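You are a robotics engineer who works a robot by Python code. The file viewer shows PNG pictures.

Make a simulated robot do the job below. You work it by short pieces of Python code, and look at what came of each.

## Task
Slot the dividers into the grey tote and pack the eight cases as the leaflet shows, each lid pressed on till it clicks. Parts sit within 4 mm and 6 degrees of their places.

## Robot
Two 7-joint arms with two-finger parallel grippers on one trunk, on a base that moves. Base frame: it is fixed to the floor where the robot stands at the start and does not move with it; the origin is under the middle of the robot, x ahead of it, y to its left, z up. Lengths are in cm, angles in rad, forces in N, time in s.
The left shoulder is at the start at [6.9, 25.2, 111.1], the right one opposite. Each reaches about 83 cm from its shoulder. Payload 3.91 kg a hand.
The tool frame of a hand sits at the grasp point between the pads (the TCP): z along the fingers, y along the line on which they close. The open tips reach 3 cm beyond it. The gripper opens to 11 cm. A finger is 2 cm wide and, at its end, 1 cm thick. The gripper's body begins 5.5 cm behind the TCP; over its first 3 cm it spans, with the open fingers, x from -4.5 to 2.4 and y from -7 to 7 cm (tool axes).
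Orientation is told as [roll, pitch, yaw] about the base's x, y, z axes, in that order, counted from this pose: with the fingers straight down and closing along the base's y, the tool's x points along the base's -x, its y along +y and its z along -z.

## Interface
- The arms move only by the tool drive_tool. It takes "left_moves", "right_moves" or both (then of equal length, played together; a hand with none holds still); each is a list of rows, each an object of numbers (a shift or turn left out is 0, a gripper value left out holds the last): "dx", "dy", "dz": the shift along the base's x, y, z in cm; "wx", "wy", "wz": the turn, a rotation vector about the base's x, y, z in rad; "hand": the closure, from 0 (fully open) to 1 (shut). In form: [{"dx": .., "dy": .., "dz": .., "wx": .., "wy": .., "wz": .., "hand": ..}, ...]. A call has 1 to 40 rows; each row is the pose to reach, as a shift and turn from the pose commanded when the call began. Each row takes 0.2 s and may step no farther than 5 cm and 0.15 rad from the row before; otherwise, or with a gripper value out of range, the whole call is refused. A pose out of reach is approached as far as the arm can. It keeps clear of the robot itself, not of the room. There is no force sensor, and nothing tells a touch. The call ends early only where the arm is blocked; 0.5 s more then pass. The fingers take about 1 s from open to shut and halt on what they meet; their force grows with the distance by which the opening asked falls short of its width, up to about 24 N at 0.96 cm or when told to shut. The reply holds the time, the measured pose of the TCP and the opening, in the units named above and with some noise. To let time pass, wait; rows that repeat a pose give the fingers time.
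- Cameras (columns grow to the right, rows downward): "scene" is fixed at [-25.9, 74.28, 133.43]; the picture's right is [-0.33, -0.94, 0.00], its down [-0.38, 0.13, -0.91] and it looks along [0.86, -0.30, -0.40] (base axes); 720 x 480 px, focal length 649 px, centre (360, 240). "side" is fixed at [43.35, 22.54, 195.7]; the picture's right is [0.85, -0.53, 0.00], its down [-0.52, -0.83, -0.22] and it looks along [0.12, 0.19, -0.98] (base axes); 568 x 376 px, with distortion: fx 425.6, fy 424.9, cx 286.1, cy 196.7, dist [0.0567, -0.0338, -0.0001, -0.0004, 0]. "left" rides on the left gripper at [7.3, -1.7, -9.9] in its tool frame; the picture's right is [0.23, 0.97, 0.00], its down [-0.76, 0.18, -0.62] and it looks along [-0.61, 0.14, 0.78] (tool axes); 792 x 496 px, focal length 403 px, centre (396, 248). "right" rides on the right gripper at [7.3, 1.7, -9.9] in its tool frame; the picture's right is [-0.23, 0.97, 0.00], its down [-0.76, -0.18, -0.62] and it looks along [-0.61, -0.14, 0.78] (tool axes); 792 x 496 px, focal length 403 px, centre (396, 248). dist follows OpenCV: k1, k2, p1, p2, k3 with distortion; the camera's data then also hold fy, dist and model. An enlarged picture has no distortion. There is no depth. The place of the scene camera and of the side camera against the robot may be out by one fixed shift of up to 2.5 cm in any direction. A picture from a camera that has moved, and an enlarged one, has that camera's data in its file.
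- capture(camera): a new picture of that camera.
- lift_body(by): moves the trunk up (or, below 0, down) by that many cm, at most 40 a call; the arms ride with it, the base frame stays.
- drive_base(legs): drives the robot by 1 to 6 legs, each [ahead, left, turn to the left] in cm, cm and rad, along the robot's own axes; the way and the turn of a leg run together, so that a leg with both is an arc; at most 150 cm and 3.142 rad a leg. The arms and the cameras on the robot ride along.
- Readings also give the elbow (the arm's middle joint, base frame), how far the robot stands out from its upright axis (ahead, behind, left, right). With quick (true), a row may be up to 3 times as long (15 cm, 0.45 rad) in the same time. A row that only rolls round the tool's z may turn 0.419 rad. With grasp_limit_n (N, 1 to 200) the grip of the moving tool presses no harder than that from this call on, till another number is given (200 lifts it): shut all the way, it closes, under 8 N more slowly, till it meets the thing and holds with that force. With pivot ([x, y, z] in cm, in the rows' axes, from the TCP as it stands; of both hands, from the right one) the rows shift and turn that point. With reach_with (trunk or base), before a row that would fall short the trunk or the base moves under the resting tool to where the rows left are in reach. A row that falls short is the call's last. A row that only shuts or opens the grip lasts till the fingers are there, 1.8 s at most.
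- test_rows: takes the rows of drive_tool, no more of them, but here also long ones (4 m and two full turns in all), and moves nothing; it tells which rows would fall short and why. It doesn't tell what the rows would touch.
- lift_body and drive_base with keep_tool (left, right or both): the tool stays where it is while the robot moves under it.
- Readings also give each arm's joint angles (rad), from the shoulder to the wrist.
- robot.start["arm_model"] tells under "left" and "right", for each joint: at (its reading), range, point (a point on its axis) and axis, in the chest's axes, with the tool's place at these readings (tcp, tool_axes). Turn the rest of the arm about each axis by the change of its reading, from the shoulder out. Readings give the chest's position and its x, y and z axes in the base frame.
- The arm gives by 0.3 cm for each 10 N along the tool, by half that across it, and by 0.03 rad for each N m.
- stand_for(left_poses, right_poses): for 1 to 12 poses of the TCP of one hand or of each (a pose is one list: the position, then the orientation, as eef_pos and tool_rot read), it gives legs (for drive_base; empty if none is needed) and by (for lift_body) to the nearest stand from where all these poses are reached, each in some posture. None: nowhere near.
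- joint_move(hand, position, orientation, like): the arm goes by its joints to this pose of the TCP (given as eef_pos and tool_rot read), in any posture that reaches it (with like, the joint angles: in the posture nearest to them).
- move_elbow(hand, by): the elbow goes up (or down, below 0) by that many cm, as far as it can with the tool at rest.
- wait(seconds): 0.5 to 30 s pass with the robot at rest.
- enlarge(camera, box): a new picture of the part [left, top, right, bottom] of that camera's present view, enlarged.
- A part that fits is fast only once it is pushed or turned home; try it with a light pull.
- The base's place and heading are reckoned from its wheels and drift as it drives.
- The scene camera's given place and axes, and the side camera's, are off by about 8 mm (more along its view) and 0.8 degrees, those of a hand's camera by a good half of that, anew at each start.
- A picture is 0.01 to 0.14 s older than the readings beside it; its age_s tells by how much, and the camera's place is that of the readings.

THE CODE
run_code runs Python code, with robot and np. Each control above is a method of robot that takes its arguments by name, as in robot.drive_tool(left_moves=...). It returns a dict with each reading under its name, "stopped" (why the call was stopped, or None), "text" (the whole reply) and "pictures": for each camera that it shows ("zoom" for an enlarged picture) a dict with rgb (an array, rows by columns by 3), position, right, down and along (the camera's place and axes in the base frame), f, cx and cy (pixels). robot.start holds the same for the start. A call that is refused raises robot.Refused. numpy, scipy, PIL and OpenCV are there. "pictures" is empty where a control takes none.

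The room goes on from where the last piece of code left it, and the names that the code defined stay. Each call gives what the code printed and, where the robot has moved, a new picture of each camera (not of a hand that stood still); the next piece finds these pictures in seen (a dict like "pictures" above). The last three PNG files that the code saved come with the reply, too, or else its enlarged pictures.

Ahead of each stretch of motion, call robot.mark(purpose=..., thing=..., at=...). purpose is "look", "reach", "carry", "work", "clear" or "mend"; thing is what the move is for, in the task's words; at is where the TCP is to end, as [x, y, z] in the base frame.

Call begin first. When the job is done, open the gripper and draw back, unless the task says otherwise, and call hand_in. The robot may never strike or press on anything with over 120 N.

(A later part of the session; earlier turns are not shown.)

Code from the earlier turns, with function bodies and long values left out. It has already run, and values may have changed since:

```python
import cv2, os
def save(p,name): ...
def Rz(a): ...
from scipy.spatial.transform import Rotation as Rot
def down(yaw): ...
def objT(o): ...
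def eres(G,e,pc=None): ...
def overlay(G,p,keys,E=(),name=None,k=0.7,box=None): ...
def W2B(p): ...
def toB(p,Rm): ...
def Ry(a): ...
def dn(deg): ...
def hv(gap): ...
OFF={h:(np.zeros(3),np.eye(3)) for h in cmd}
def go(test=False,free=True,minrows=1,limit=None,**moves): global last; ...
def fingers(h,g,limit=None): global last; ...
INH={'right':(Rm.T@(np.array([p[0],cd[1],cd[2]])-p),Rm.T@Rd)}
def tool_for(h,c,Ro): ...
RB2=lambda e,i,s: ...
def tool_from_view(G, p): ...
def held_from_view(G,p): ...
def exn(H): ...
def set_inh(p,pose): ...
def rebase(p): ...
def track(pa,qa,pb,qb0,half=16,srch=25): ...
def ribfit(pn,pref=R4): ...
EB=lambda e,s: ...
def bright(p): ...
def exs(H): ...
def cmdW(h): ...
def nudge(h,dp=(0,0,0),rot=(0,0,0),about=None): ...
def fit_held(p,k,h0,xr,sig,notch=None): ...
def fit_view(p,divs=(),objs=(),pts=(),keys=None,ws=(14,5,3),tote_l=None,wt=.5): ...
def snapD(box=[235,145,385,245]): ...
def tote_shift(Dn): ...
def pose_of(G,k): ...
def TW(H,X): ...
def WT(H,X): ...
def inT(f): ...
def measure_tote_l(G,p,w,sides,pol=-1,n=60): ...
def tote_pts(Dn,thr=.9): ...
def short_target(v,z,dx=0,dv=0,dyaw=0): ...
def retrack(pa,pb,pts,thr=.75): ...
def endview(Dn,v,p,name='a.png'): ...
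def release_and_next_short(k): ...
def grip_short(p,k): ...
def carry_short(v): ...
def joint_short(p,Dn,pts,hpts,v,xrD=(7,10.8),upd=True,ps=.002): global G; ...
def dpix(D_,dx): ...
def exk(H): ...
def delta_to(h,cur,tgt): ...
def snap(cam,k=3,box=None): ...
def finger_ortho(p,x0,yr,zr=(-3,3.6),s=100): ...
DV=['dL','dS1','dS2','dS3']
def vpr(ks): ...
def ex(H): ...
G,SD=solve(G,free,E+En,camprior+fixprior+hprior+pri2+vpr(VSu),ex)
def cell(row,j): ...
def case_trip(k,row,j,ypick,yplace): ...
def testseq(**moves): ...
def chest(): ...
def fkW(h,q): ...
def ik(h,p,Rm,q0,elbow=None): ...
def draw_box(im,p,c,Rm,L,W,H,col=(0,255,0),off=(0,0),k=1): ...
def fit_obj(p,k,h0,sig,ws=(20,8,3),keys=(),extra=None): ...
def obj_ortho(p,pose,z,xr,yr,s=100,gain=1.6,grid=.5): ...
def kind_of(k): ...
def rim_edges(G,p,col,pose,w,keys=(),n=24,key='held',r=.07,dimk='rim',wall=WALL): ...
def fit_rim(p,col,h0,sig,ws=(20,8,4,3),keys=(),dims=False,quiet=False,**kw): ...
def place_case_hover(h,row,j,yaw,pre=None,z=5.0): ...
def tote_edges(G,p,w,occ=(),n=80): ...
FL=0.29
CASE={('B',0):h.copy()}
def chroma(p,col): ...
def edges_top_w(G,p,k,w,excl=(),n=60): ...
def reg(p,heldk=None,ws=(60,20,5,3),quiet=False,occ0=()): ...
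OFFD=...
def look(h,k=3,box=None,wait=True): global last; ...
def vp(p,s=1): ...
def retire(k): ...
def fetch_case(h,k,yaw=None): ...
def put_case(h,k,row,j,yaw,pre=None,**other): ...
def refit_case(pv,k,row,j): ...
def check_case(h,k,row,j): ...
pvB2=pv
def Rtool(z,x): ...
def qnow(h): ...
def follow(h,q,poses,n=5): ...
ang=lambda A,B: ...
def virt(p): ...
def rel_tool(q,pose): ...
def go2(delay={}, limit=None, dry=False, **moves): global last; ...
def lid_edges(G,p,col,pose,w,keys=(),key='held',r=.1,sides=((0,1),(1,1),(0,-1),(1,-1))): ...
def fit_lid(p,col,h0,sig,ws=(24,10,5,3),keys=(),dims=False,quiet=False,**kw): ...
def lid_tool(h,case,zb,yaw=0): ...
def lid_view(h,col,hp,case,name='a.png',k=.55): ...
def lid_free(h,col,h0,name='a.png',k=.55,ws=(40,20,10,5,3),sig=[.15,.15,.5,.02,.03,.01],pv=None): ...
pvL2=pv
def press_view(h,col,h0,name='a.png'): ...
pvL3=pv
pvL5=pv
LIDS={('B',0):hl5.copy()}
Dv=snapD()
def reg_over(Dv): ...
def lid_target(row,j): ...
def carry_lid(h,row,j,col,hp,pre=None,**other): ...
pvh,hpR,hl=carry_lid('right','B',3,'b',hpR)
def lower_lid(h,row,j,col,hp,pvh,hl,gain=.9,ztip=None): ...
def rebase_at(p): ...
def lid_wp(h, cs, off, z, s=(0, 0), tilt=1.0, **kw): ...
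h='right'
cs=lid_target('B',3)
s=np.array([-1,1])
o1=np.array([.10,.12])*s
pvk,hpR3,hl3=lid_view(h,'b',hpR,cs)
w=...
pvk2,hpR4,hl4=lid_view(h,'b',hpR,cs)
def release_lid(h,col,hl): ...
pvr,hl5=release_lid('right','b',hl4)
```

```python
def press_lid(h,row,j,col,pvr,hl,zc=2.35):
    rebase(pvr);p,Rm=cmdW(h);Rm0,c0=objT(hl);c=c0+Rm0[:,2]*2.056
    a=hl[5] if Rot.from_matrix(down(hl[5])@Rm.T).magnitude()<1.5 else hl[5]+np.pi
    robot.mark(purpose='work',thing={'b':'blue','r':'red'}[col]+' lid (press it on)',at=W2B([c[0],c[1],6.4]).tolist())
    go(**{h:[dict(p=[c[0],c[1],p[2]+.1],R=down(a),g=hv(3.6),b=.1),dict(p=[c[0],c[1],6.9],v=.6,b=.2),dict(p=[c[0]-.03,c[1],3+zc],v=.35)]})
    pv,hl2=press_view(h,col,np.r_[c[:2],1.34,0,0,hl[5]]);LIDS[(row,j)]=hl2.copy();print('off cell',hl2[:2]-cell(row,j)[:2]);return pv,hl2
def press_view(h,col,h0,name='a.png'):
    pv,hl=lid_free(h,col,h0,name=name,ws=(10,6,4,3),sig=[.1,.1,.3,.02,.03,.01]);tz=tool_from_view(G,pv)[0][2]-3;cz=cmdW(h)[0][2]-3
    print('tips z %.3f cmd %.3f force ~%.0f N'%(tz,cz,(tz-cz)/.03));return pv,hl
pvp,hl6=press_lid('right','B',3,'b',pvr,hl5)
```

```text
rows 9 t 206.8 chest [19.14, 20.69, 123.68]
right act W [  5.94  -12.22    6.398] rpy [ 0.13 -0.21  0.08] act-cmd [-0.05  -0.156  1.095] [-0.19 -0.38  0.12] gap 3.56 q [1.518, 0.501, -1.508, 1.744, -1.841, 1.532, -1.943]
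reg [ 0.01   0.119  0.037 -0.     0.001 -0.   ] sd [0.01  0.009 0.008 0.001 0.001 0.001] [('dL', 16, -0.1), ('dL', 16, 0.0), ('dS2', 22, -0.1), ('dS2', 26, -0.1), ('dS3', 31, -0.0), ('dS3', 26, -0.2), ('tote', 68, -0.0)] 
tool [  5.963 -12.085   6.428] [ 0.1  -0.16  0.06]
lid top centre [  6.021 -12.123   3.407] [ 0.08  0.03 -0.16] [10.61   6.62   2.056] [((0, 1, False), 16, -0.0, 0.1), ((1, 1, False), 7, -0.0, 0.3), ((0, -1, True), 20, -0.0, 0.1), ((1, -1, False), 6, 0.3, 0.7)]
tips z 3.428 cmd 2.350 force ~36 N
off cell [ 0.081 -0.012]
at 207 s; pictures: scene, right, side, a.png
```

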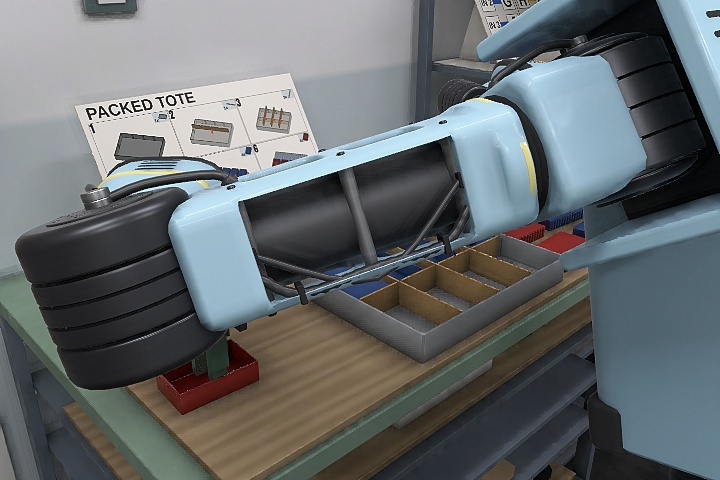

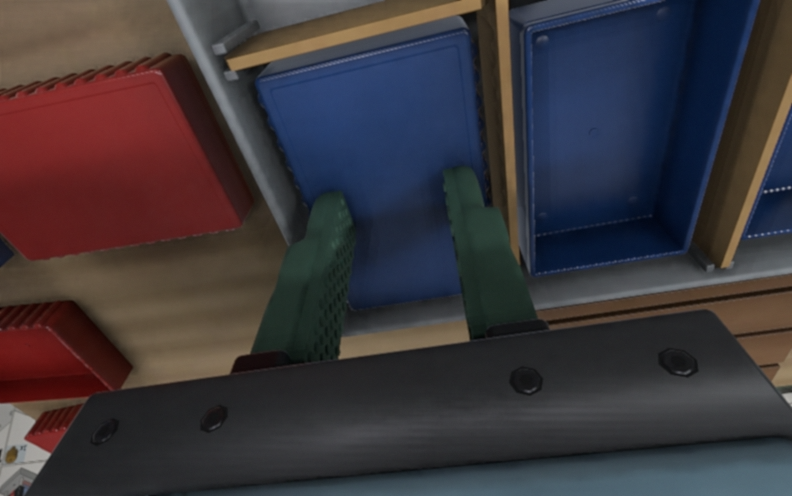

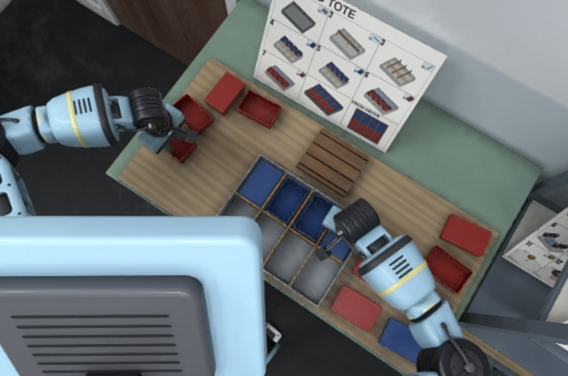

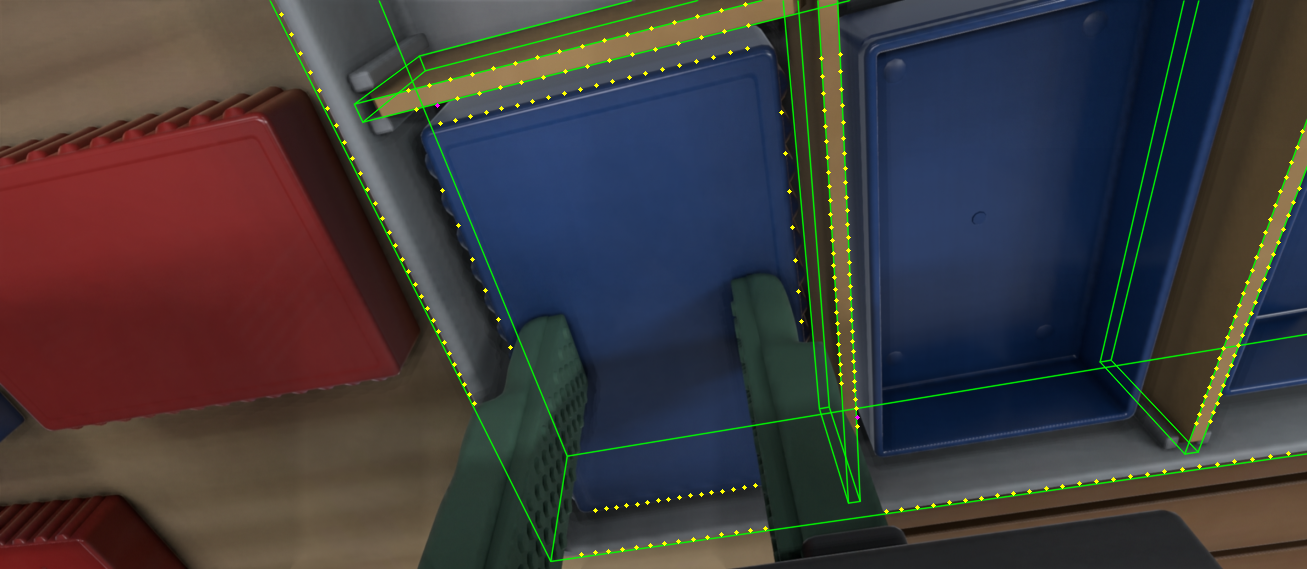

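```python
rows=[]
for yc,views in((0.0,(pvp,pvh,pvL3,Dv)),(-8.05,(pvp,pvr,pvB2,Dv)),(8.08,(pvL2,pvL3,pvL5,Dv))):
    rows.append(np.hstack([obj_ortho(pp,[0,yc,0,0,0,0],3.9,(10.4,12.4),(-1,1),s=170,gain=2.2,grid=.25) for pp in views]))
save(np.vstack(rows),'a.png')
```

```text
at 207 s; pictures: a.png
```

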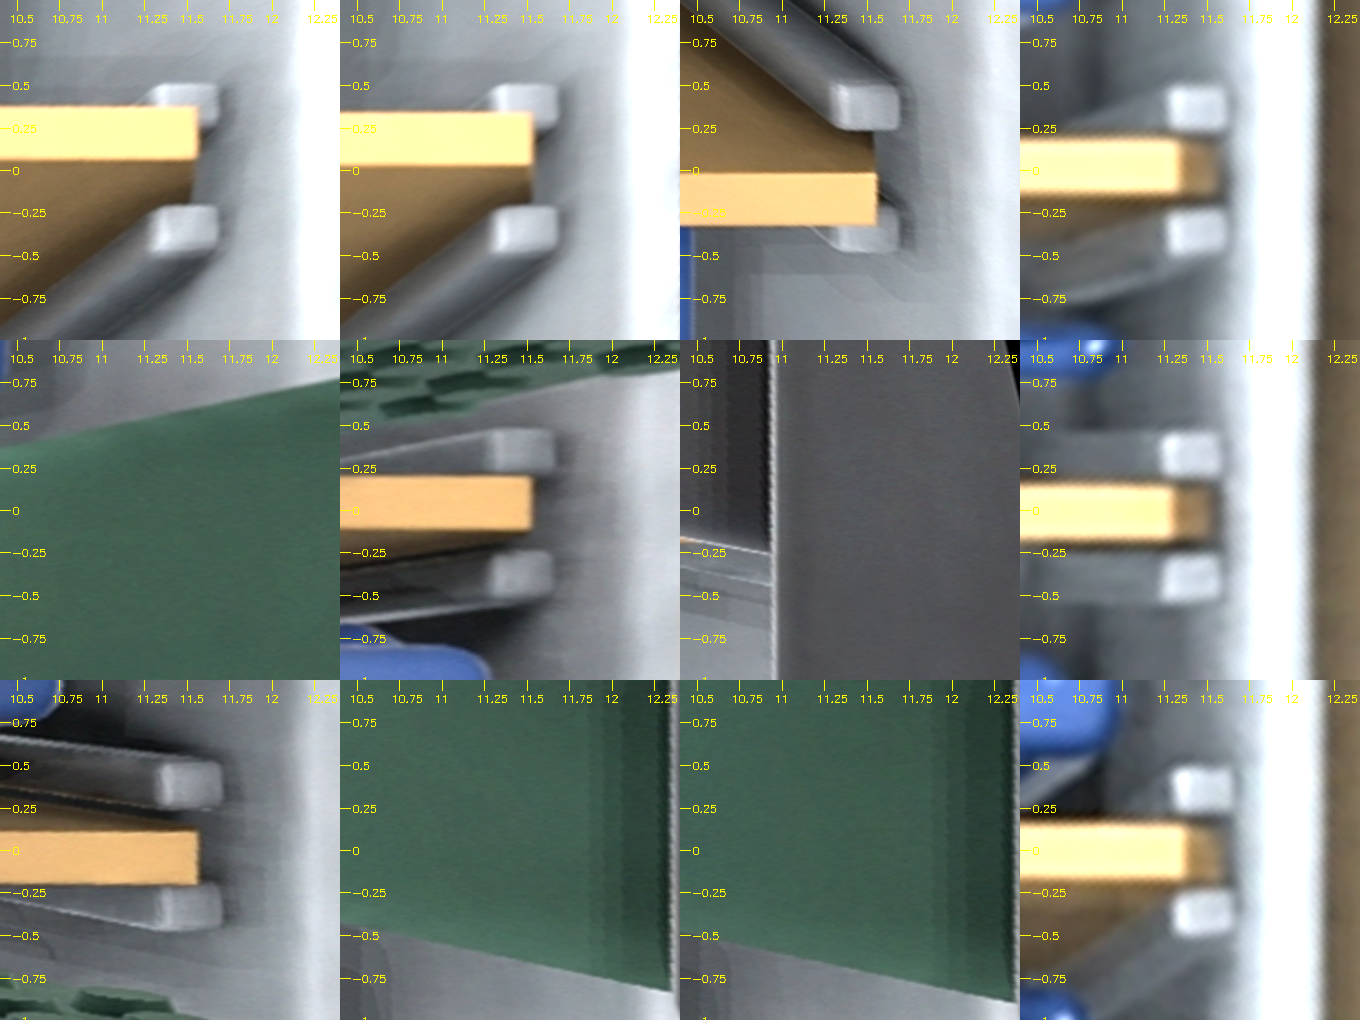

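```python
h='right';rebase_at(pvr);OFFR=OFF[h];print(OFFR[0],np.degrees(Rot.from_matrix(OFFR[1]).as_rotvec()))
OFF[h]=OFFD[h]
p,Rm=cmdW(h);c=CASE[('B',2)];Rt=down(G['tote'][2])
robot.mark(purpose='mend',thing='blue case (centre it in its cell)',at=W2B([5.8,c[1],4.35]).tolist())
w=[dict(p=[p[0],p[1],6.6],v=1.2,b=.3),dict(p=[p[0],p[1],8.3],v=2,b=.8,g=hv(3.0)),dict(p=[6.1,c[1],8.3],R=Rt,b=.8),dict(p=[6.1,c[1],4.35],v=1.8)]
go(right=w);fingers(h,hv(4.45))
go(right=[dict(p=[6.1-.37,c[1],4.39],v=.2)])
def case_now(h,k,row,j,h0):
    pv=look(h);Ev=reg(pv);best=None
    for dx in(-.12,0,.12):
        hp_,Eh=fit_rim(pv,k[1].lower(),np.r_[h0[0]+dx,h0[1],FL,0,0,h0[5]],[.3,.2,.03,.001,.001,.01],keys=DV+['tote'],ws=(12,8,5,3),quiet=True)
        sc=sum((abs(eres(G,e))<.7).sum() for e in Eh)
        if best is None or sc>best[0]: best=(sc,hp_,Eh)
    sc,hp_,Eh=best;G['held']=hp_.copy()
    print('case',hp_[:3],np.degrees(hp_[5]).round(2),'off cell',hp_[:2]-cell(row,j)[:2],[(len(e['q']),float(np.median(eres(G,e)).round(1))) for e in Eh])
    CASE[(row,j)]=hp_.copy();G[k]=hp_.copy()
    save(np.hstack([overlay(G,pv,[],Ev+Eh,k=.45,box=[500,0,1900,1035]),cv2.resize(obj_ortho(pv,hp_,.2,(-5.6,5.6),(-4,4),s=58.2,gain=2.2),(652,465))]),'a.png')
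    return pv,hp_
pvc,hp_=case_now(h,'cB2','B',2,c+[-.37,0,0,0,0,0])
```

```text
[-0.022  0.082 -0.047] [0.222 0.281 0.133]
rows 8 t 209.3 chest [19.47, 20.66, 123.7]
right act W [ 5.97  -4.019  4.413] rpy [-0.12  0.04  0.04] act-cmd [-0.16  -0.076  0.043] [-0.12  0.04  0.23] gap 2.99 q [1.501, 0.272, -1.541, 1.585, -1.876, 1.52, -1.864]
right act W [ 5.965 -4.01   4.426] rpy [-0.09  0.01  0.05] act-cmd [-0.165 -0.067  0.056] [-0.09  0.01  0.24] gap 4.04 q [1.501, 0.272, -1.541, 1.587, -1.876, 1.52, -1.864]
rows 4 t 215.6 chest [19.46, 20.67, 123.7]
right act W [ 5.623 -4.136  4.442] rpy [-0.11 -0.11 -0.06] act-cmd [-0.137 -0.193  0.032] [-0.11 -0.11  0.13] gap 4.04 q [1.499, 0.278, -1.543, 1.6, -1.878, 1.522, -1.854]
reg [ 0.083  0.05  -0.003 -0.     0.001  0.001] sd [0.009 0.006 0.008 0.    0.001 0.   ] [('dL', 28, -0.2), ('dL', 32, -0.0), ('dS1', 8, 0.3), ('dS1', 10, -0.2), ('dS2', 26, 0.0), ('dS2', 22, 0.1), ('dS3', 21, -0.5), ('dS3', 22, -0.9), ('tote', 9, 0.2)] 
tool [ 5.692 -4.071  4.432] [-0.11 -0.06  0.03]
case [ 5.96  -4.083  0.282] -0.05 off cell [-0.007 -0.065] [(21, 0.0), (10, -0.0), (24, 0.0), (12, 0.1)]
at 216 s; pictures: scene, right, side, a.png
```

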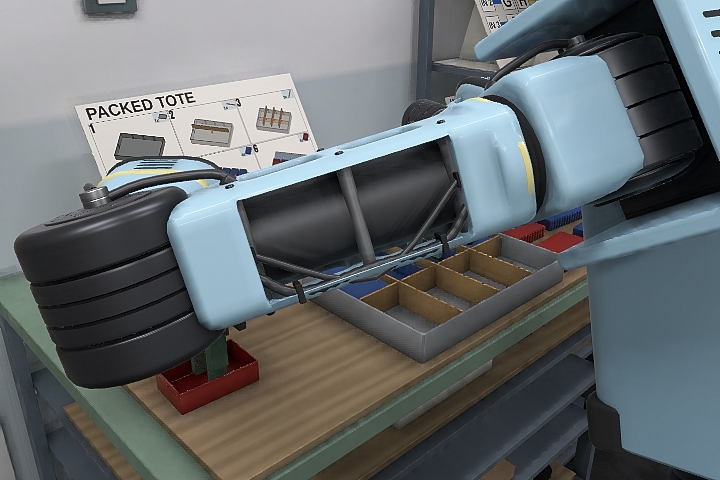

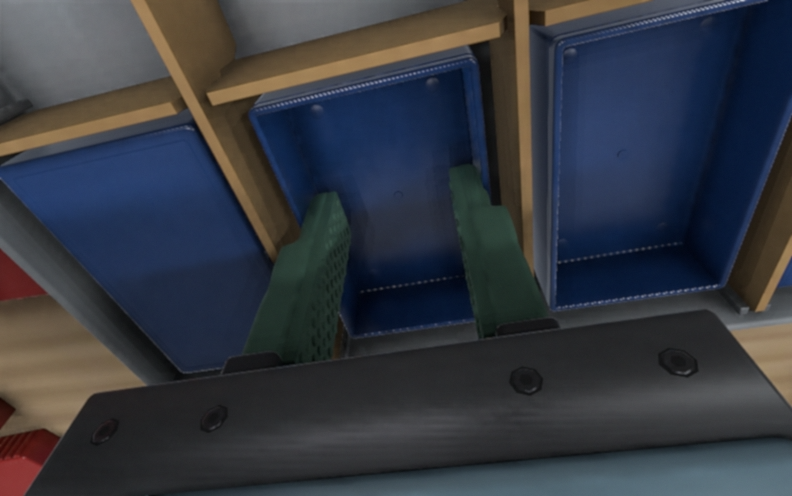

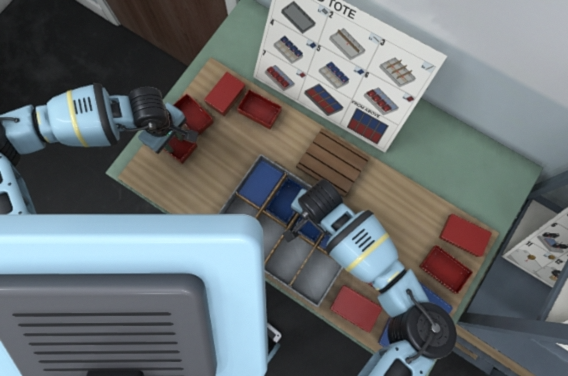

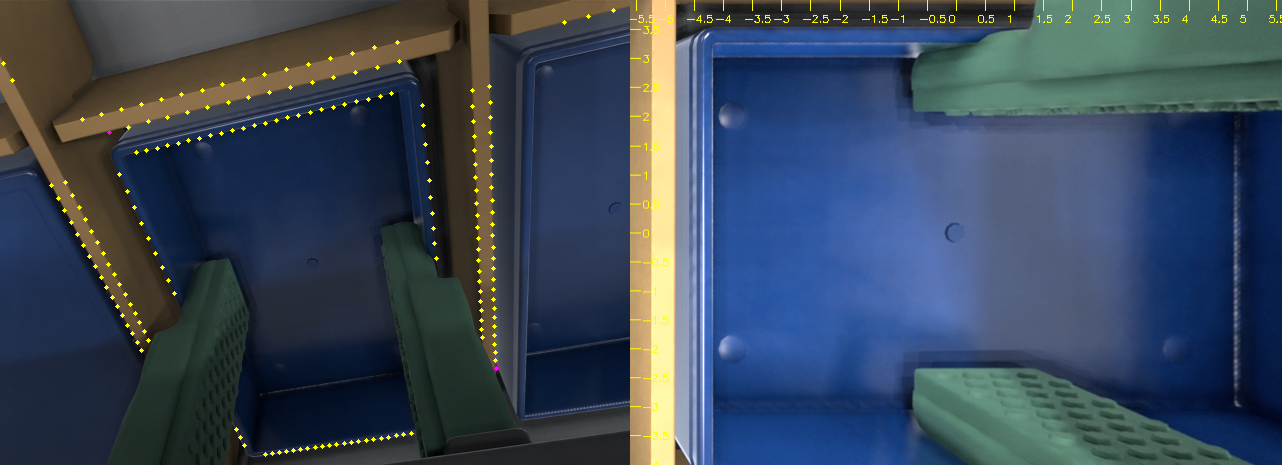

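```python
p,Rm=cmdW(h)
go(right=[dict(p=p+[-.085,.02,-.03],v=.2)])
fingers(h,hv(3.0))
pvc,hp_=case_now(h,'cB2','B',2,CASE[('B',2)]+[-.08,0,0,0,0,0]);pvcB2=pvc
```

```text
rows 2 t 216.6 chest [19.46, 20.67, 123.7]
right act W [ 5.614 -4.127  4.441] rpy [-0.11 -0.1  -0.03] act-cmd [-0.061 -0.204  0.061] [-0.11 -0.1   0.16] gap 4.04 q [1.499, 0.278, -1.543, 1.6, -1.878, 1.522, -1.855]
right act W [ 5.479 -4.014  4.467] rpy [-0.01 -0.1   0.05] act-cmd [-0.196 -0.09   0.087] [-0.01 -0.1   0.24] gap 3.01 q [1.497, 0.276, -1.545, 1.602, -1.88, 1.52, -1.852]
reg [ 0.145  0.043 -0.131 -0.002  0.001 -0.   ] sd [0.008 0.006 0.008 0.    0.001 0.   ] [('dL', 30, -0.2), ('dL', 33, -0.0), ('dS1', 7, 0.4), ('dS1', 9, -0.1), ('dS2', 35, 0.1), ('dS2', 33, 0.1), ('dS3', 24, -0.5), ('dS3', 27, -0.8), ('tote', 10, 0.7)] 
tool [ 5.614 -3.985  4.331] [-0.09 -0.03  0.05]
case [ 5.953 -4.059  0.279] -0.05 off cell [-0.013 -0.041] [(17, 0.0), (11, -0.0), (24, 0.0), (11, 0.1)]
at 218 s; pictures: scene, right, side, a.png
```

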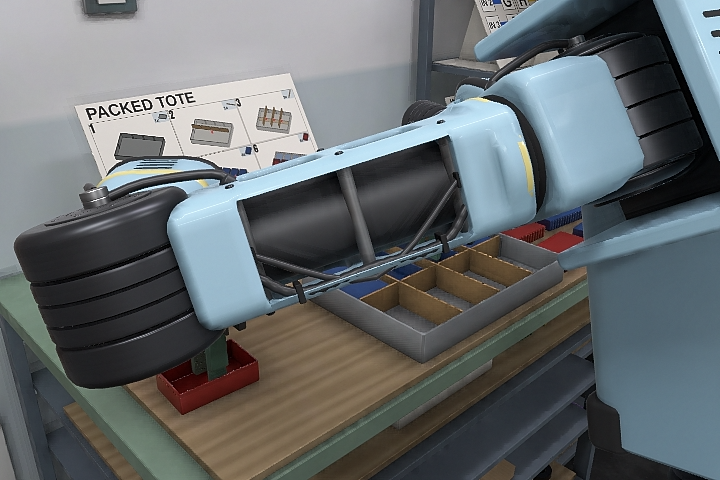

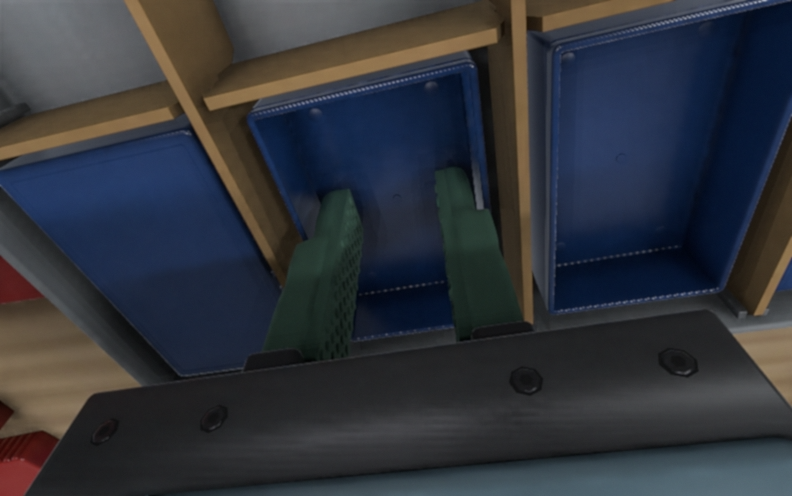

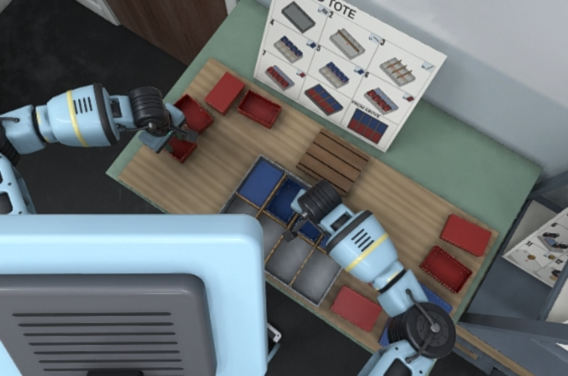

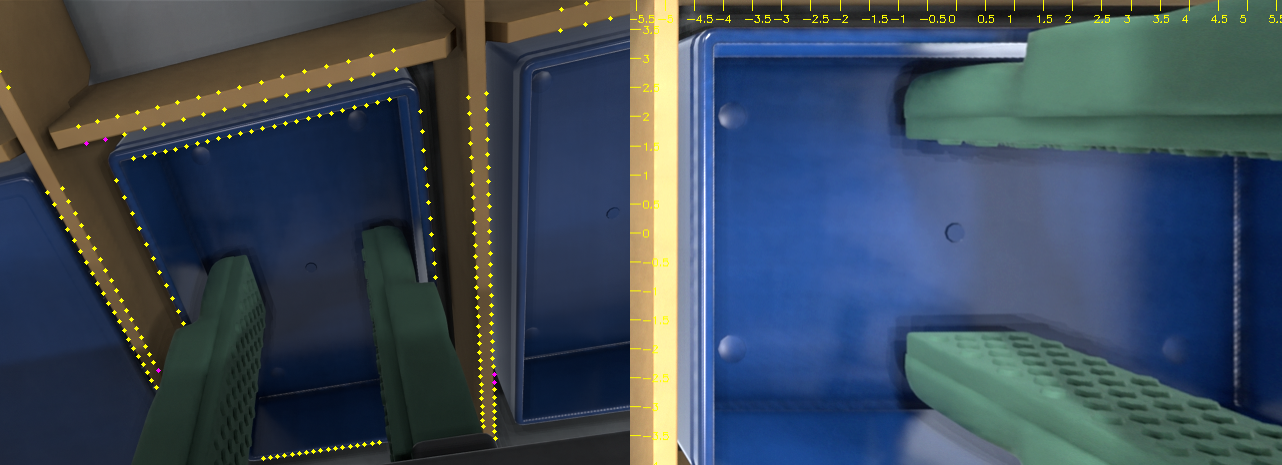

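```python
p,Rm=cmdW(h);c=CASE[('B',1)]
robot.mark(purpose='mend',thing='blue case (centre it in its cell)',at=W2B([5.8,4.06,4.35]).tolist())
w=[dict(p=[p[0],p[1],8.3],v=2,b=.8),dict(p=[5.95,4.25,8.3],b=.8),dict(p=[5.95,4.25,4.35],v=1.8)]
go(right=w);fingers(h,hv(4.45))
go(right=[dict(p=[5.95-.07,4.15,4.6],v=.25,b=.1),dict(p=[5.95-.14,4.06,4.35],v=.2)])
pvc,hp_=case_now(h,'cB3','B',1,c+[-.13,-.19,0,0,0,0])
```

```text
rows 8 t 219.7 chest [19.47, 20.66, 123.7]
right act W [5.81  4.226 4.406] rpy [-0.05  0.    0.09] act-cmd [-0.17  -0.104  0.036] [-0.05  0.    0.28] gap 3.01 q [1.511, 0.03, -1.559, 1.372, -1.871, 1.515, -1.833]
right act W [5.806 4.24  4.386] rpy [-0.05  0.    0.09] act-cmd [-0.174 -0.09   0.016] [-0.05  0.    0.28] gap 4.01 q [1.511, 0.03, -1.559, 1.372, -1.873, 1.515, -1.833]
rows 4 t 226.0 chest [19.46, 20.67, 123.7]
right act W [5.794 4.076 4.331] rpy [-0.01 -0.05 -0.01] act-cmd [-0.046 -0.064 -0.039] [-0.01 -0.05  0.18] gap 4.01 q [1.511, 0.042, -1.559, 1.391, -1.873, 1.517, -1.826]
reg [-0.028 -0.067  0.077 -0.001 -0.001  0.002] sd [0.009 0.006 0.008 0.    0.001 0.   ] [('dL', 27, -0.2), ('dL', 30, 0.1), ('dS1', 26, -0.3), ('dS1', 22, -0.1), ('dS2', 21, -0.5), ('dS2', 22, -1.0), ('dS3', 18, -1.1), ('dS3', 20, -0.6), ('tote', 4, 0.9)] 
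tool [5.779 3.992 4.406] [-0.09 -0.09  0.07]
case [5.882 3.983 0.311] -0.09 off cell [-0.111 -0.079] [(21, -0.1), (10, -0.0), (24, 0.0), (13, 0.1)]
at 227 s; pictures: scene, right, side, a.png
```

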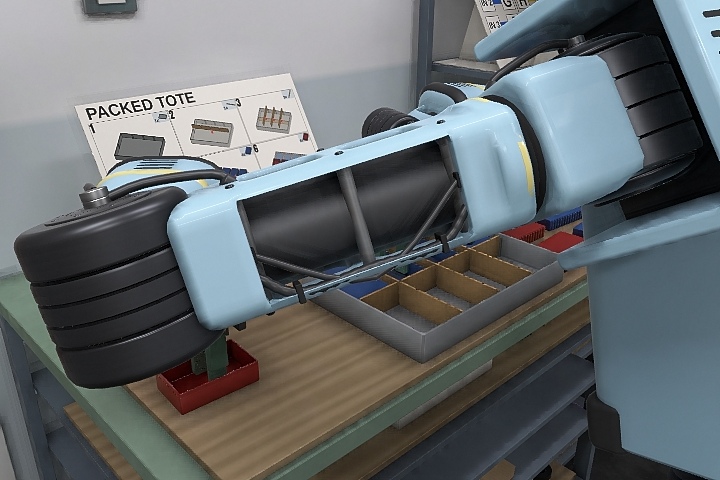

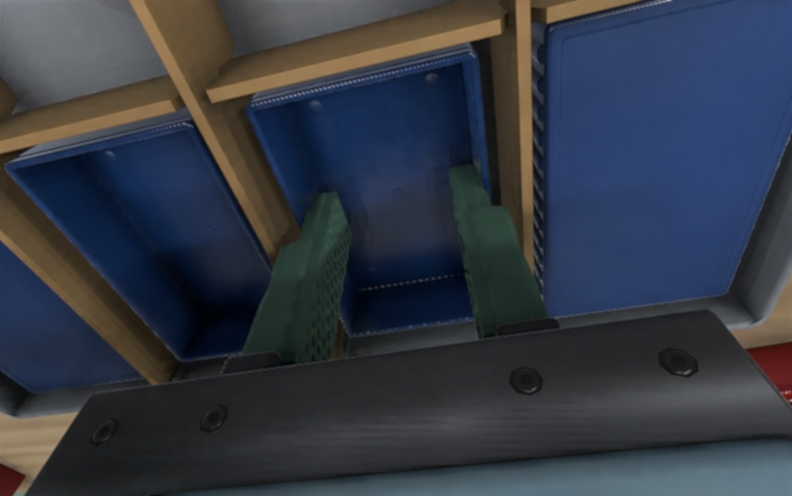

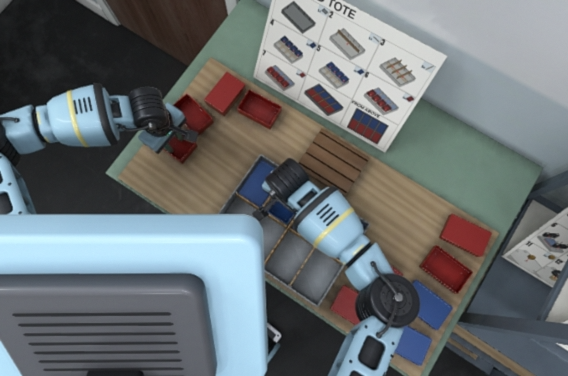

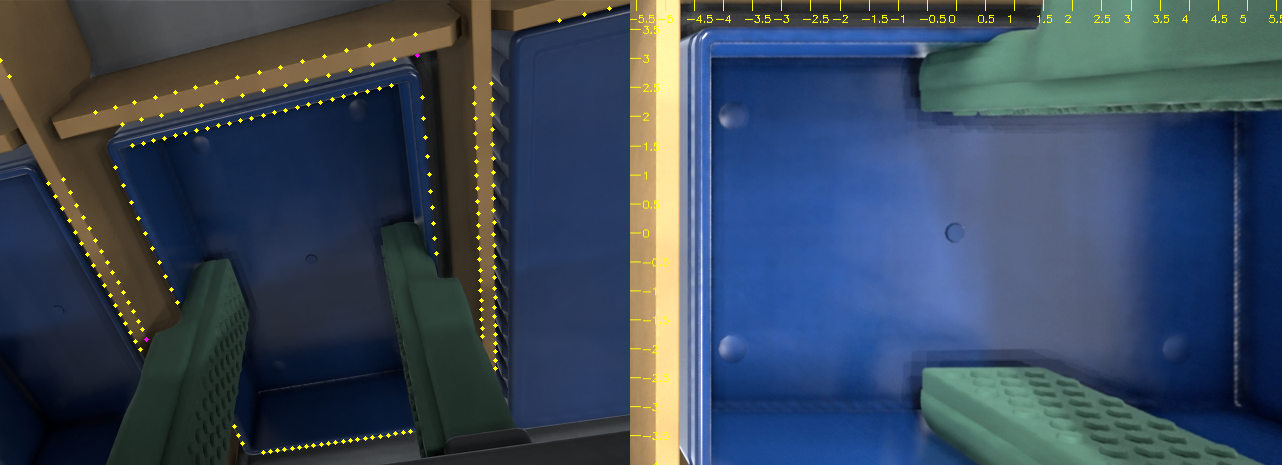

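```python
robot.mark(purpose='clear',thing='blue case',at=W2B([5.8,4.06,9]).tolist())
fingers(h,hv(3.0))
pvc,hp_=case_now(h,'cB3','B',1,CASE[('B',1)]);pvcB1=pvc
def fetch_lid(h,k,**other):
    OFF[h]=OFFD[h];x,y,a=G[k];a-=np.pi;p,Rm=cmdW(h);col=k[1].lower();nm={'b':'blue','r':'red'}[col]+' lid'
    w=[]
    if p[2]<6.3: w.append(dict(p=[p[0],p[1],6.8],v=1.6,b=.3))
    w+=[dict(p=[p[0],p[1],9.6],v=2.6,b=1.3),dict(p=[x,y,9.0],R=down(a),g=hv(8.3),b=1.6),dict(p=[x,y,5.9],v=2.0)]
    robot.mark(purpose='reach',thing=nm,at=W2B([x,y,4.65]).tolist())
    if not testseq(**{h:w},**other): return None
    if not go2(**{h:w},**other): return None
    return grab_lid(h,k)
def grab_lid(h,k):
    col=k[1].lower();pv=look(h,box=[150,0,600,350]);q=virt(pv)
    hp,Eh=fit_lid(q,col,[0,0,-5.9,0,0,0],[.2,.2,.2,.003,.003,.02])
    if len(Eh)<4 or max(abs(np.median(eres(G,e))) for e in Eh)>1.5 or abs(hp[2]+5.9)>.3:
        overlay(G,q,[],Eh,name='a.png',k=.6);print('check the fit');return None
    p,Rm=cmdW(h);tg=p+Rm@np.array([-hp[0]*.6,hp[1]*.8,-(hp[2]+2.056)-2.57])
    go(**{h:[dict(p=tg,v=.7)]});fingers(h,hv(6.15))
    pv=look(h,box=[150,0,620,370]);q=virt(pv)
    hp,Eh=fit_lid(q,col,[0,0,-2.58-2.056,0,0,0],[.2,.2,.2,.003,.003,.02]);INH[h]=rel_tool(q,hp);retire(k)
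    overlay(G,q,[],Eh,name='a.png',k=.6);return hp
hpR=fetch_lid('right','lB2')
```

```text
right act W [5.803 4.055 4.319] rpy [-0.02 -0.03 -0.02] act-cmd [-0.037 -0.085 -0.051] [-0.02 -0.03  0.17] gap 3.01 q [1.511, 0.042, -1.559, 1.391, -1.873, 1.517, -1.826]
reg [-0.024 -0.066  0.077 -0.001 -0.001  0.002] sd [0.009 0.007 0.008 0.    0.001 0.   ] [('dL', 27, -0.2), ('dL', 30, 0.1), ('dS1', 36, -0.5), ('dS1', 34, -0.2), ('dS2', 23, -0.4), ('dS2', 26, -0.9), ('dS3', 18, -1.1), ('dS3', 20, -0.5), ('tote', 4, 1.5)] 
tool [5.78  3.992 4.403] [-0.1  -0.07  0.07]
case [5.885 3.98  0.282] -0.09 off cell [-0.108 -0.082] [(17, 0.0), (12, -0.0), (24, 0.0), (11, 0.0)]
every row is in reach
rows 18 t 231.5 chest [19.46, 20.67, 123.7]
right act W [  3.036 -37.696   5.908] rpy [ -0.37   0.21 -95.12] act-cmd [-0.079 -0.103 -0.012] [0.25 0.35 0.04] gap 8.26 q [1.354, 1.131, -1.326, 1.861, -1.799, 1.457, -0.803]
lid top centre [ 0.097 -0.04  -3.921] [ 0.14 -0.21 -0.01] [10.61   6.62   2.056] [((0, 1, False), 20, -0.1, 0.2), ((1, 1, False), 12, 0.4, 0.4), ((0, -1, True), 20, -0.1, 0.2), ((1, -1, False), 12, 0.3, 0.3)]
rows 4 t 233.0 chest [19.47, 20.67, 123.7]
right act W [  3.147 -37.687   4.499] rpy [ -0.25   0.26 -95.04] act-cmd [ 0.066 -0.034 -0.07 ] [0.28 0.23 0.12] gap 8.26 q [1.333, 1.122, -1.337, 1.845, -1.819, 1.431, -0.806]
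right act W [  3.155 -37.687   4.507] rpy [ -0.21   0.27 -95.03] act-cmd [ 0.074 -0.034 -0.062] [0.28 0.19 0.13] gap 6.93 q [1.332, 1.122, -1.335, 1.847, -1.819, 1.431, -0.806]
lid top centre [ 0.112  0.014 -2.578] [ 0.1  -0.22 -0.02] [10.61   6.62   2.056] [((0, 1, False), 20, -0.1, 0.2), ((1, 1, False), 12, 0.2, 0.6), ((0, -1, True), 20, -0.1, 0.2), ((1, -1, False), 12, 0.3, 0.5)]
at 234 s; pictures: scene, right, side, a.png
```

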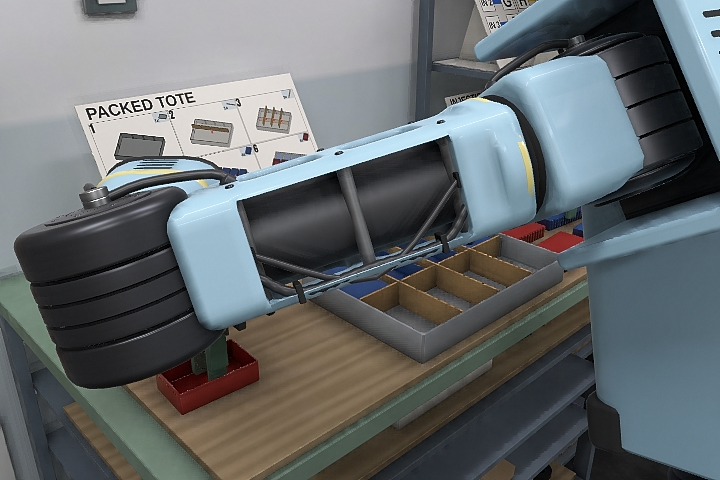

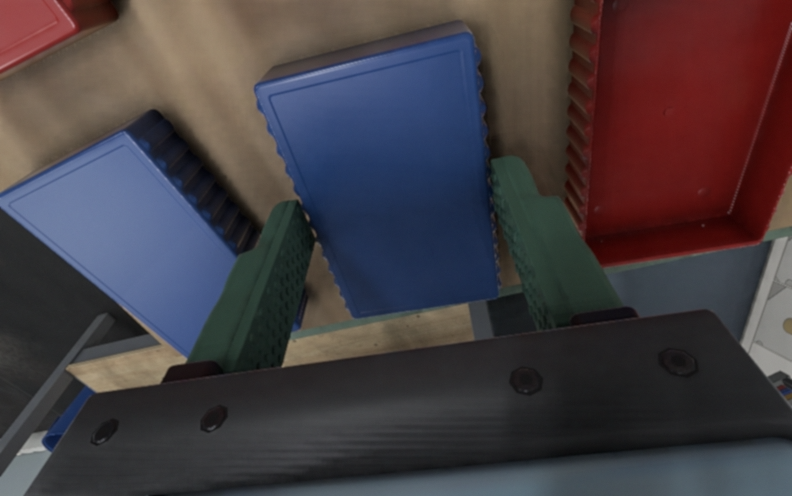

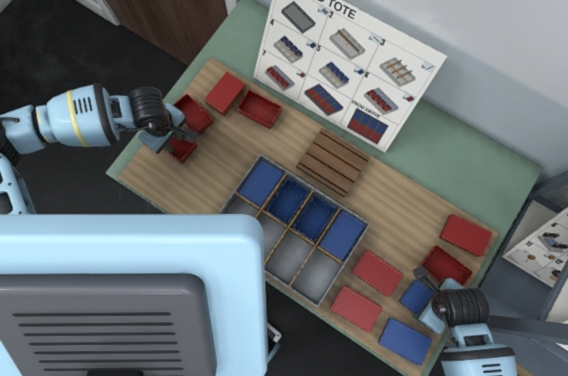

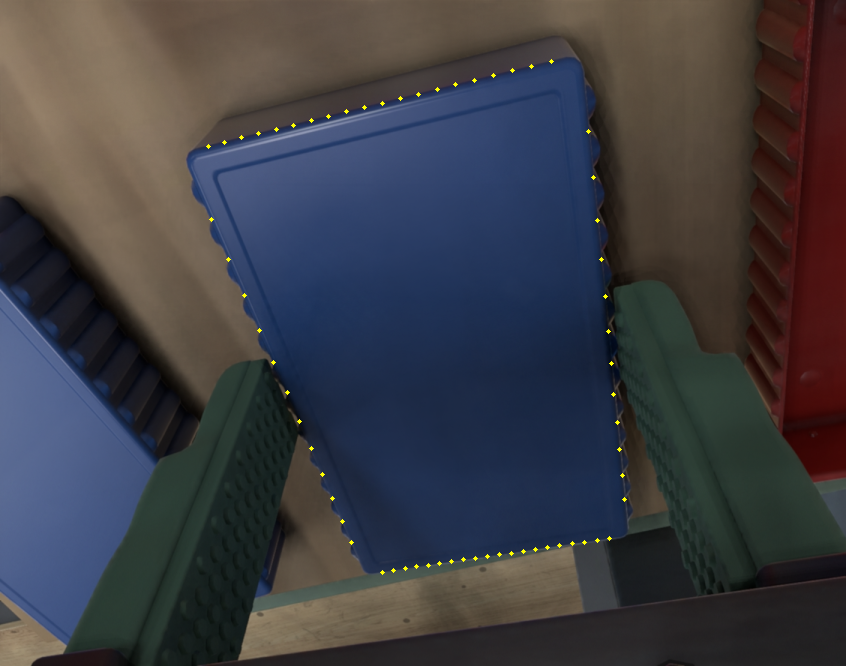

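```python
def carry_tilted(h,row,j,col,hp,s,off,pre=None,yaw=0,**other):
    OFF[h]=OFFD[h];cs=lid_target(row,j);p,Rm=cmdW(h)
    Rt_=Rot.from_rotvec(np.radians([-3.7*s[1],2.4*s[0],0])).as_matrix()
    pt,Rt=min([tool_for(h,[cs[0]+off[0],cs[1]+off[1],3.9],Rz(cs[5])@Rt_@Rz(a)) for a in(0,np.pi)],key=lambda x:Rot.from_matrix(x[1]@dn(yaw).T).magnitude())
    w=(pre if pre is not None else [dict(p=[p[0],p[1],pt[2]+2.6],v=2.4,b=1.6)])+[dict(p=pt+[0,0,2.6],R=Rt,b=1.2),dict(p=pt+[0,0,1.0],v=1.4,b=.3),dict(p=pt,v=.7)]
    robot.mark(purpose='carry',thing={'b':'blue','r':'red'}[col]+' lid',at=W2B(pt).tolist())
    if not testseq(**{h:w},**other): return None
    go2(**{h:w},**other)
    return lid_view(h,col,hp,cs)
def hook_in(h,row,j,col,hp,pv,s,off):
    cs=lid_target(row,j);rebase_at(pv)
    w=[lid_wp(h,cs,off,3.72,s,v=.25,b=.05),lid_wp(h,cs,off,3.27,s,v=.25)]
    go(**{h:w});return lid_view(h,col,hp,cs)
def lay_level(h,row,j,col,hp,pv,s,drag,end):
    cs=lid_target(row,j);rebase_at(pv);drag=np.array(drag,float)
    w=[lid_wp(h,cs,drag*.5,3.27,s,v=.1,b=.03),lid_wp(h,cs,drag*.87,3.07,s,tilt=.5,v=.14,b=.1),lid_wp(h,cs,drag,2.87,v=.2,b=.05),lid_wp(h,cs,np.array(end)-cs[:2],2.76 if j in(0,3) else 2.68,v=.15)]
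    go(**{h:w});return lid_view(h,col,hp,cs)
s=np.array([-1,-1])
pv1,hpR,hl=carry_tilted('right','B',1,'b',hpR,s,[-.01,-.08])
```

```text
every row is in reach
rows 19 t 238.2 chest [19.52, 20.8, 123.55]
right act W [5.455 3.621 8.555] rpy [ 3.47 -2.34 -0.37] act-cmd [-0.074 -0.051  0.019] [-0.13 -0.16 -0.24] gap 6.93 q [1.557, 0.105, -1.501, 1.531, -1.862, 1.532, -1.765]
lid top centre [ 0.102  0.012 -2.569] [ 0.18 -0.14 -0.03] [10.61   6.62   2.056] [((0, 1, False), 20, -0.1, 0.1), ((1, 1, False), 12, 0.2, 1.0), ((0, -1, True), 20, -0.1, 0.1), ((1, -1, False), 9, 0.1, 0.5)]
reg [-0.007  0.044  0.041  0.001  0.001 -0.   ] sd [0.012 0.009 0.008 0.    0.001 0.   ] [('dL', 32, -0.3), ('dL', 16, -0.0), ('dS1', 17, -0.2), ('dS1', 23, 0.2), ('dS2', 4, 0.1), ('dS2', 4, -0.9), ('dS3', 24, -0.1), ('dS3', 37, -0.4), ('tote', 58, 0.1)] 
tool [5.436 3.683 8.599] [ 3.53 -2.3  -0.41]
lid [5.73  3.985 3.992] [ 3.71 -2.44 -0.44] case [5.805 3.98  0.282] -0.09 tips z 5.599
at 239 s; pictures: scene, right, side, a.png
```

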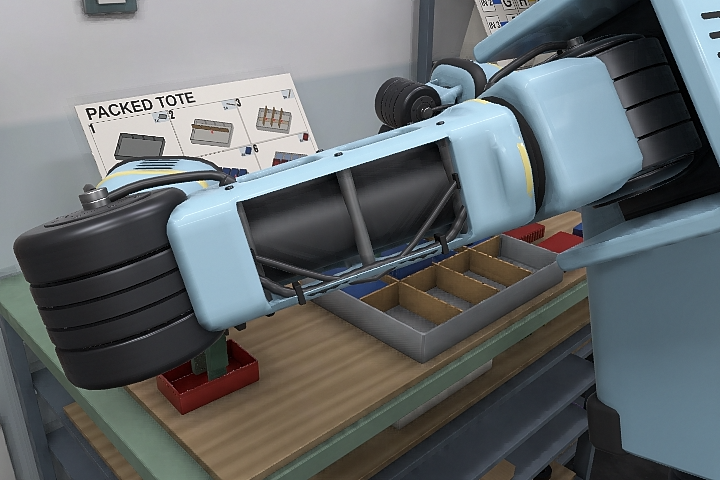

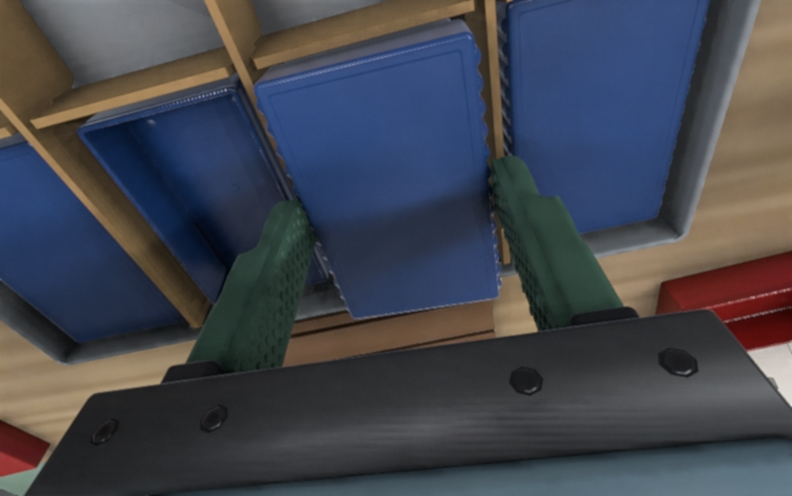

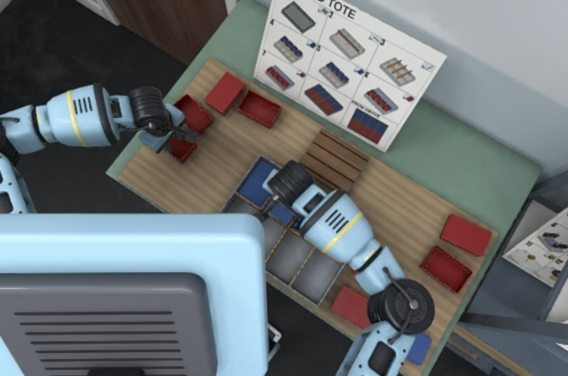

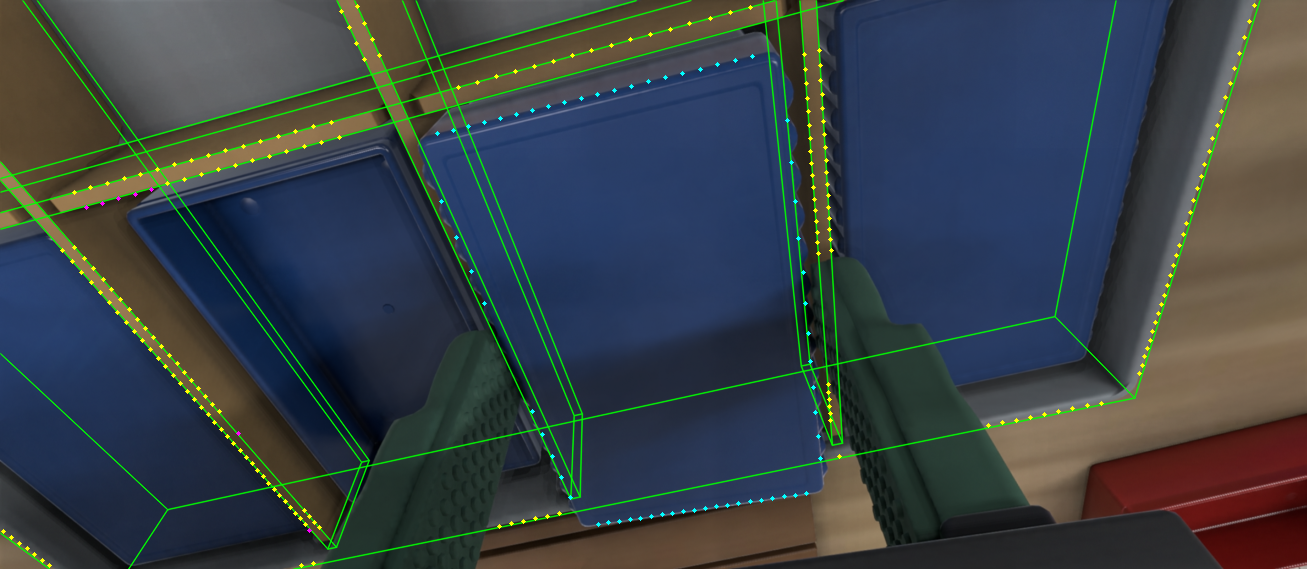

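```python
pv2,hpR,hl=hook_in('right','B',1,'b',hpR,pv1,s,[-.075,-.11])
```

```text
rows 5 t 239.8 chest [19.52, 20.81, 123.55]
right act W [5.575 3.365 7.906] rpy [ 3.51 -2.27  0.15] act-cmd [ 0.041 -0.192  0.092] [-0.09 -0.13  0.  ] gap 6.93 q [1.548, 0.108, -1.51, 1.527, -1.871, 1.52, -1.777]
lid top centre [ 0.102  0.012 -2.57 ] [ 0.18 -0.16 -0.02] [10.61   6.62   2.056] [((0, 1, False), 20, -0.1, 0.1), ((1, 1, False), 12, 0.2, 0.8), ((0, -1, True), 20, -0.1, 0.2), ((1, -1, False), 9, 0.1, 0.3)]
reg [-0.103  0.165 -0.03   0.001  0.    -0.001] sd [0.011 0.009 0.008 0.    0.001 0.   ] [('dL', 32, -0.2), ('dL', 15, -0.0), ('dS1', 16, -0.5), ('dS1', 18, 0.0), ('dS2', 4, 0.5), ('dS2', 4, -1.5), ('dS3', 24, -0.1), ('dS3', 37, -0.1), ('tote', 52, 0.1)] 
tool [5.451 3.541 7.873] [ 3.56 -2.26  0.11]
lid [5.74  3.847 3.264] [ 3.74 -2.41  0.08] case [5.805 3.98  0.282] -0.09 tips z 4.873
at 240 s; pictures: scene, right, side, a.png
```

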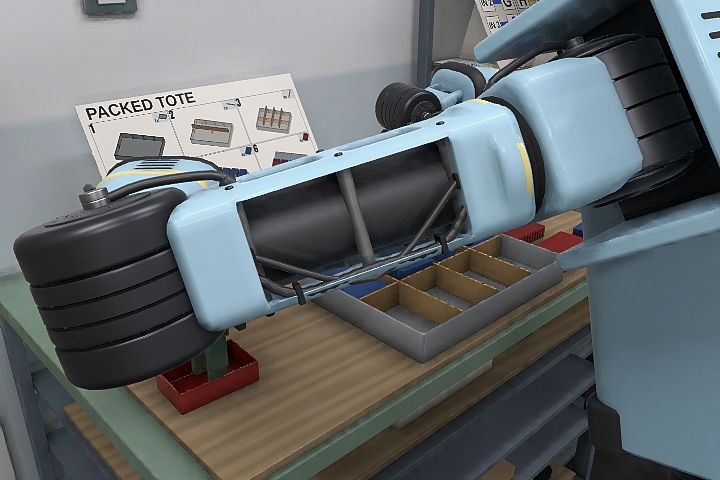

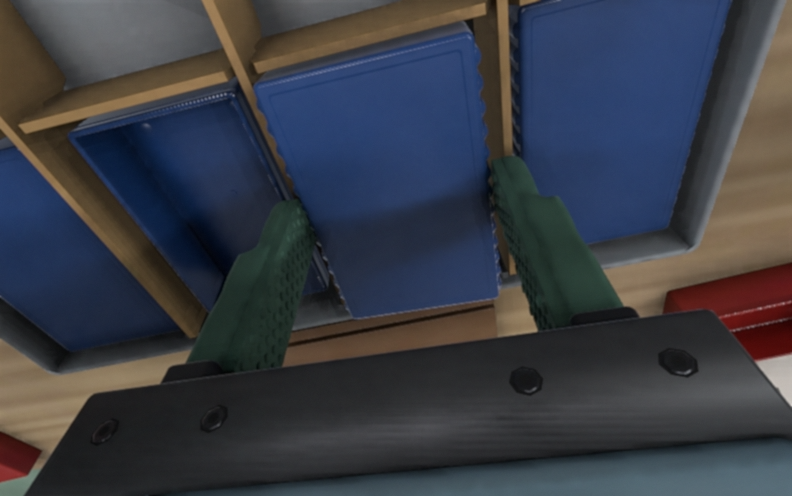

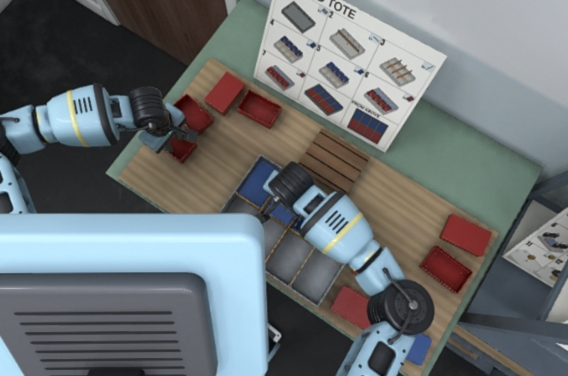

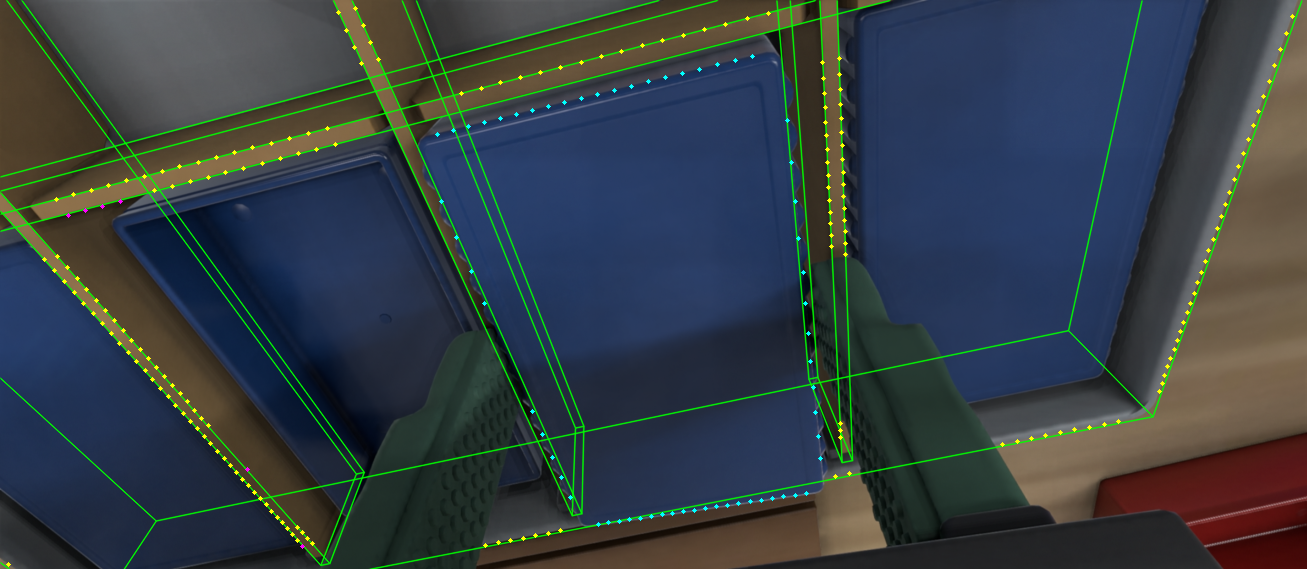

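```python
pv3,hpR,hl=lay_level('right','B',1,'b',hpR,pv2,s,[.13,.17],[5.89,4.07])
```

```text
rows 10 t 242.7 chest [19.52, 20.81, 123.55]
right act W [5.779 3.979 7.28 ] rpy [-0.4   0.21  0.04] act-cmd [-0.099 -0.103  0.033] [-0.27 -0.07  0.06] gap 6.93 q [1.555, 0.045, -1.527, 1.421, -1.834, 1.569, -1.81]
lid top centre [ 0.1    0.012 -2.562] [ 0.25 -0.06 -0.01] [10.61   6.62   2.056] [((0, 1, False), 20, -0.1, 0.1), ((1, 1, False), 12, 0.2, 0.8), ((0, -1, True), 20, -0.0, 0.1), ((1, -1, False), 12, 0.2, 0.4)]
reg [-0.01   0.075  0.002  0.001  0.002  0.001] sd [0.01  0.007 0.007 0.    0.001 0.   ] [('dL', 32, -0.3), ('dL', 30, 0.3), ('dS1', 15, -0.6), ('dS1', 22, 0.4), ('dS2', 4, -0.2), ('dS2', 30, -0.9), ('dS3', 35, -0.6), ('dS3', 37, -0.1), ('tote', 69, 0.3)] 
tool [5.755 4.046 7.288] [-0.35  0.3   0.08]
lid [5.833 4.038 2.67 ] [-0.11  0.24  0.07] case [5.805 3.98  0.282] -0.09 tips z 4.288
at 243 s; pictures: scene, right, side, a.png
```

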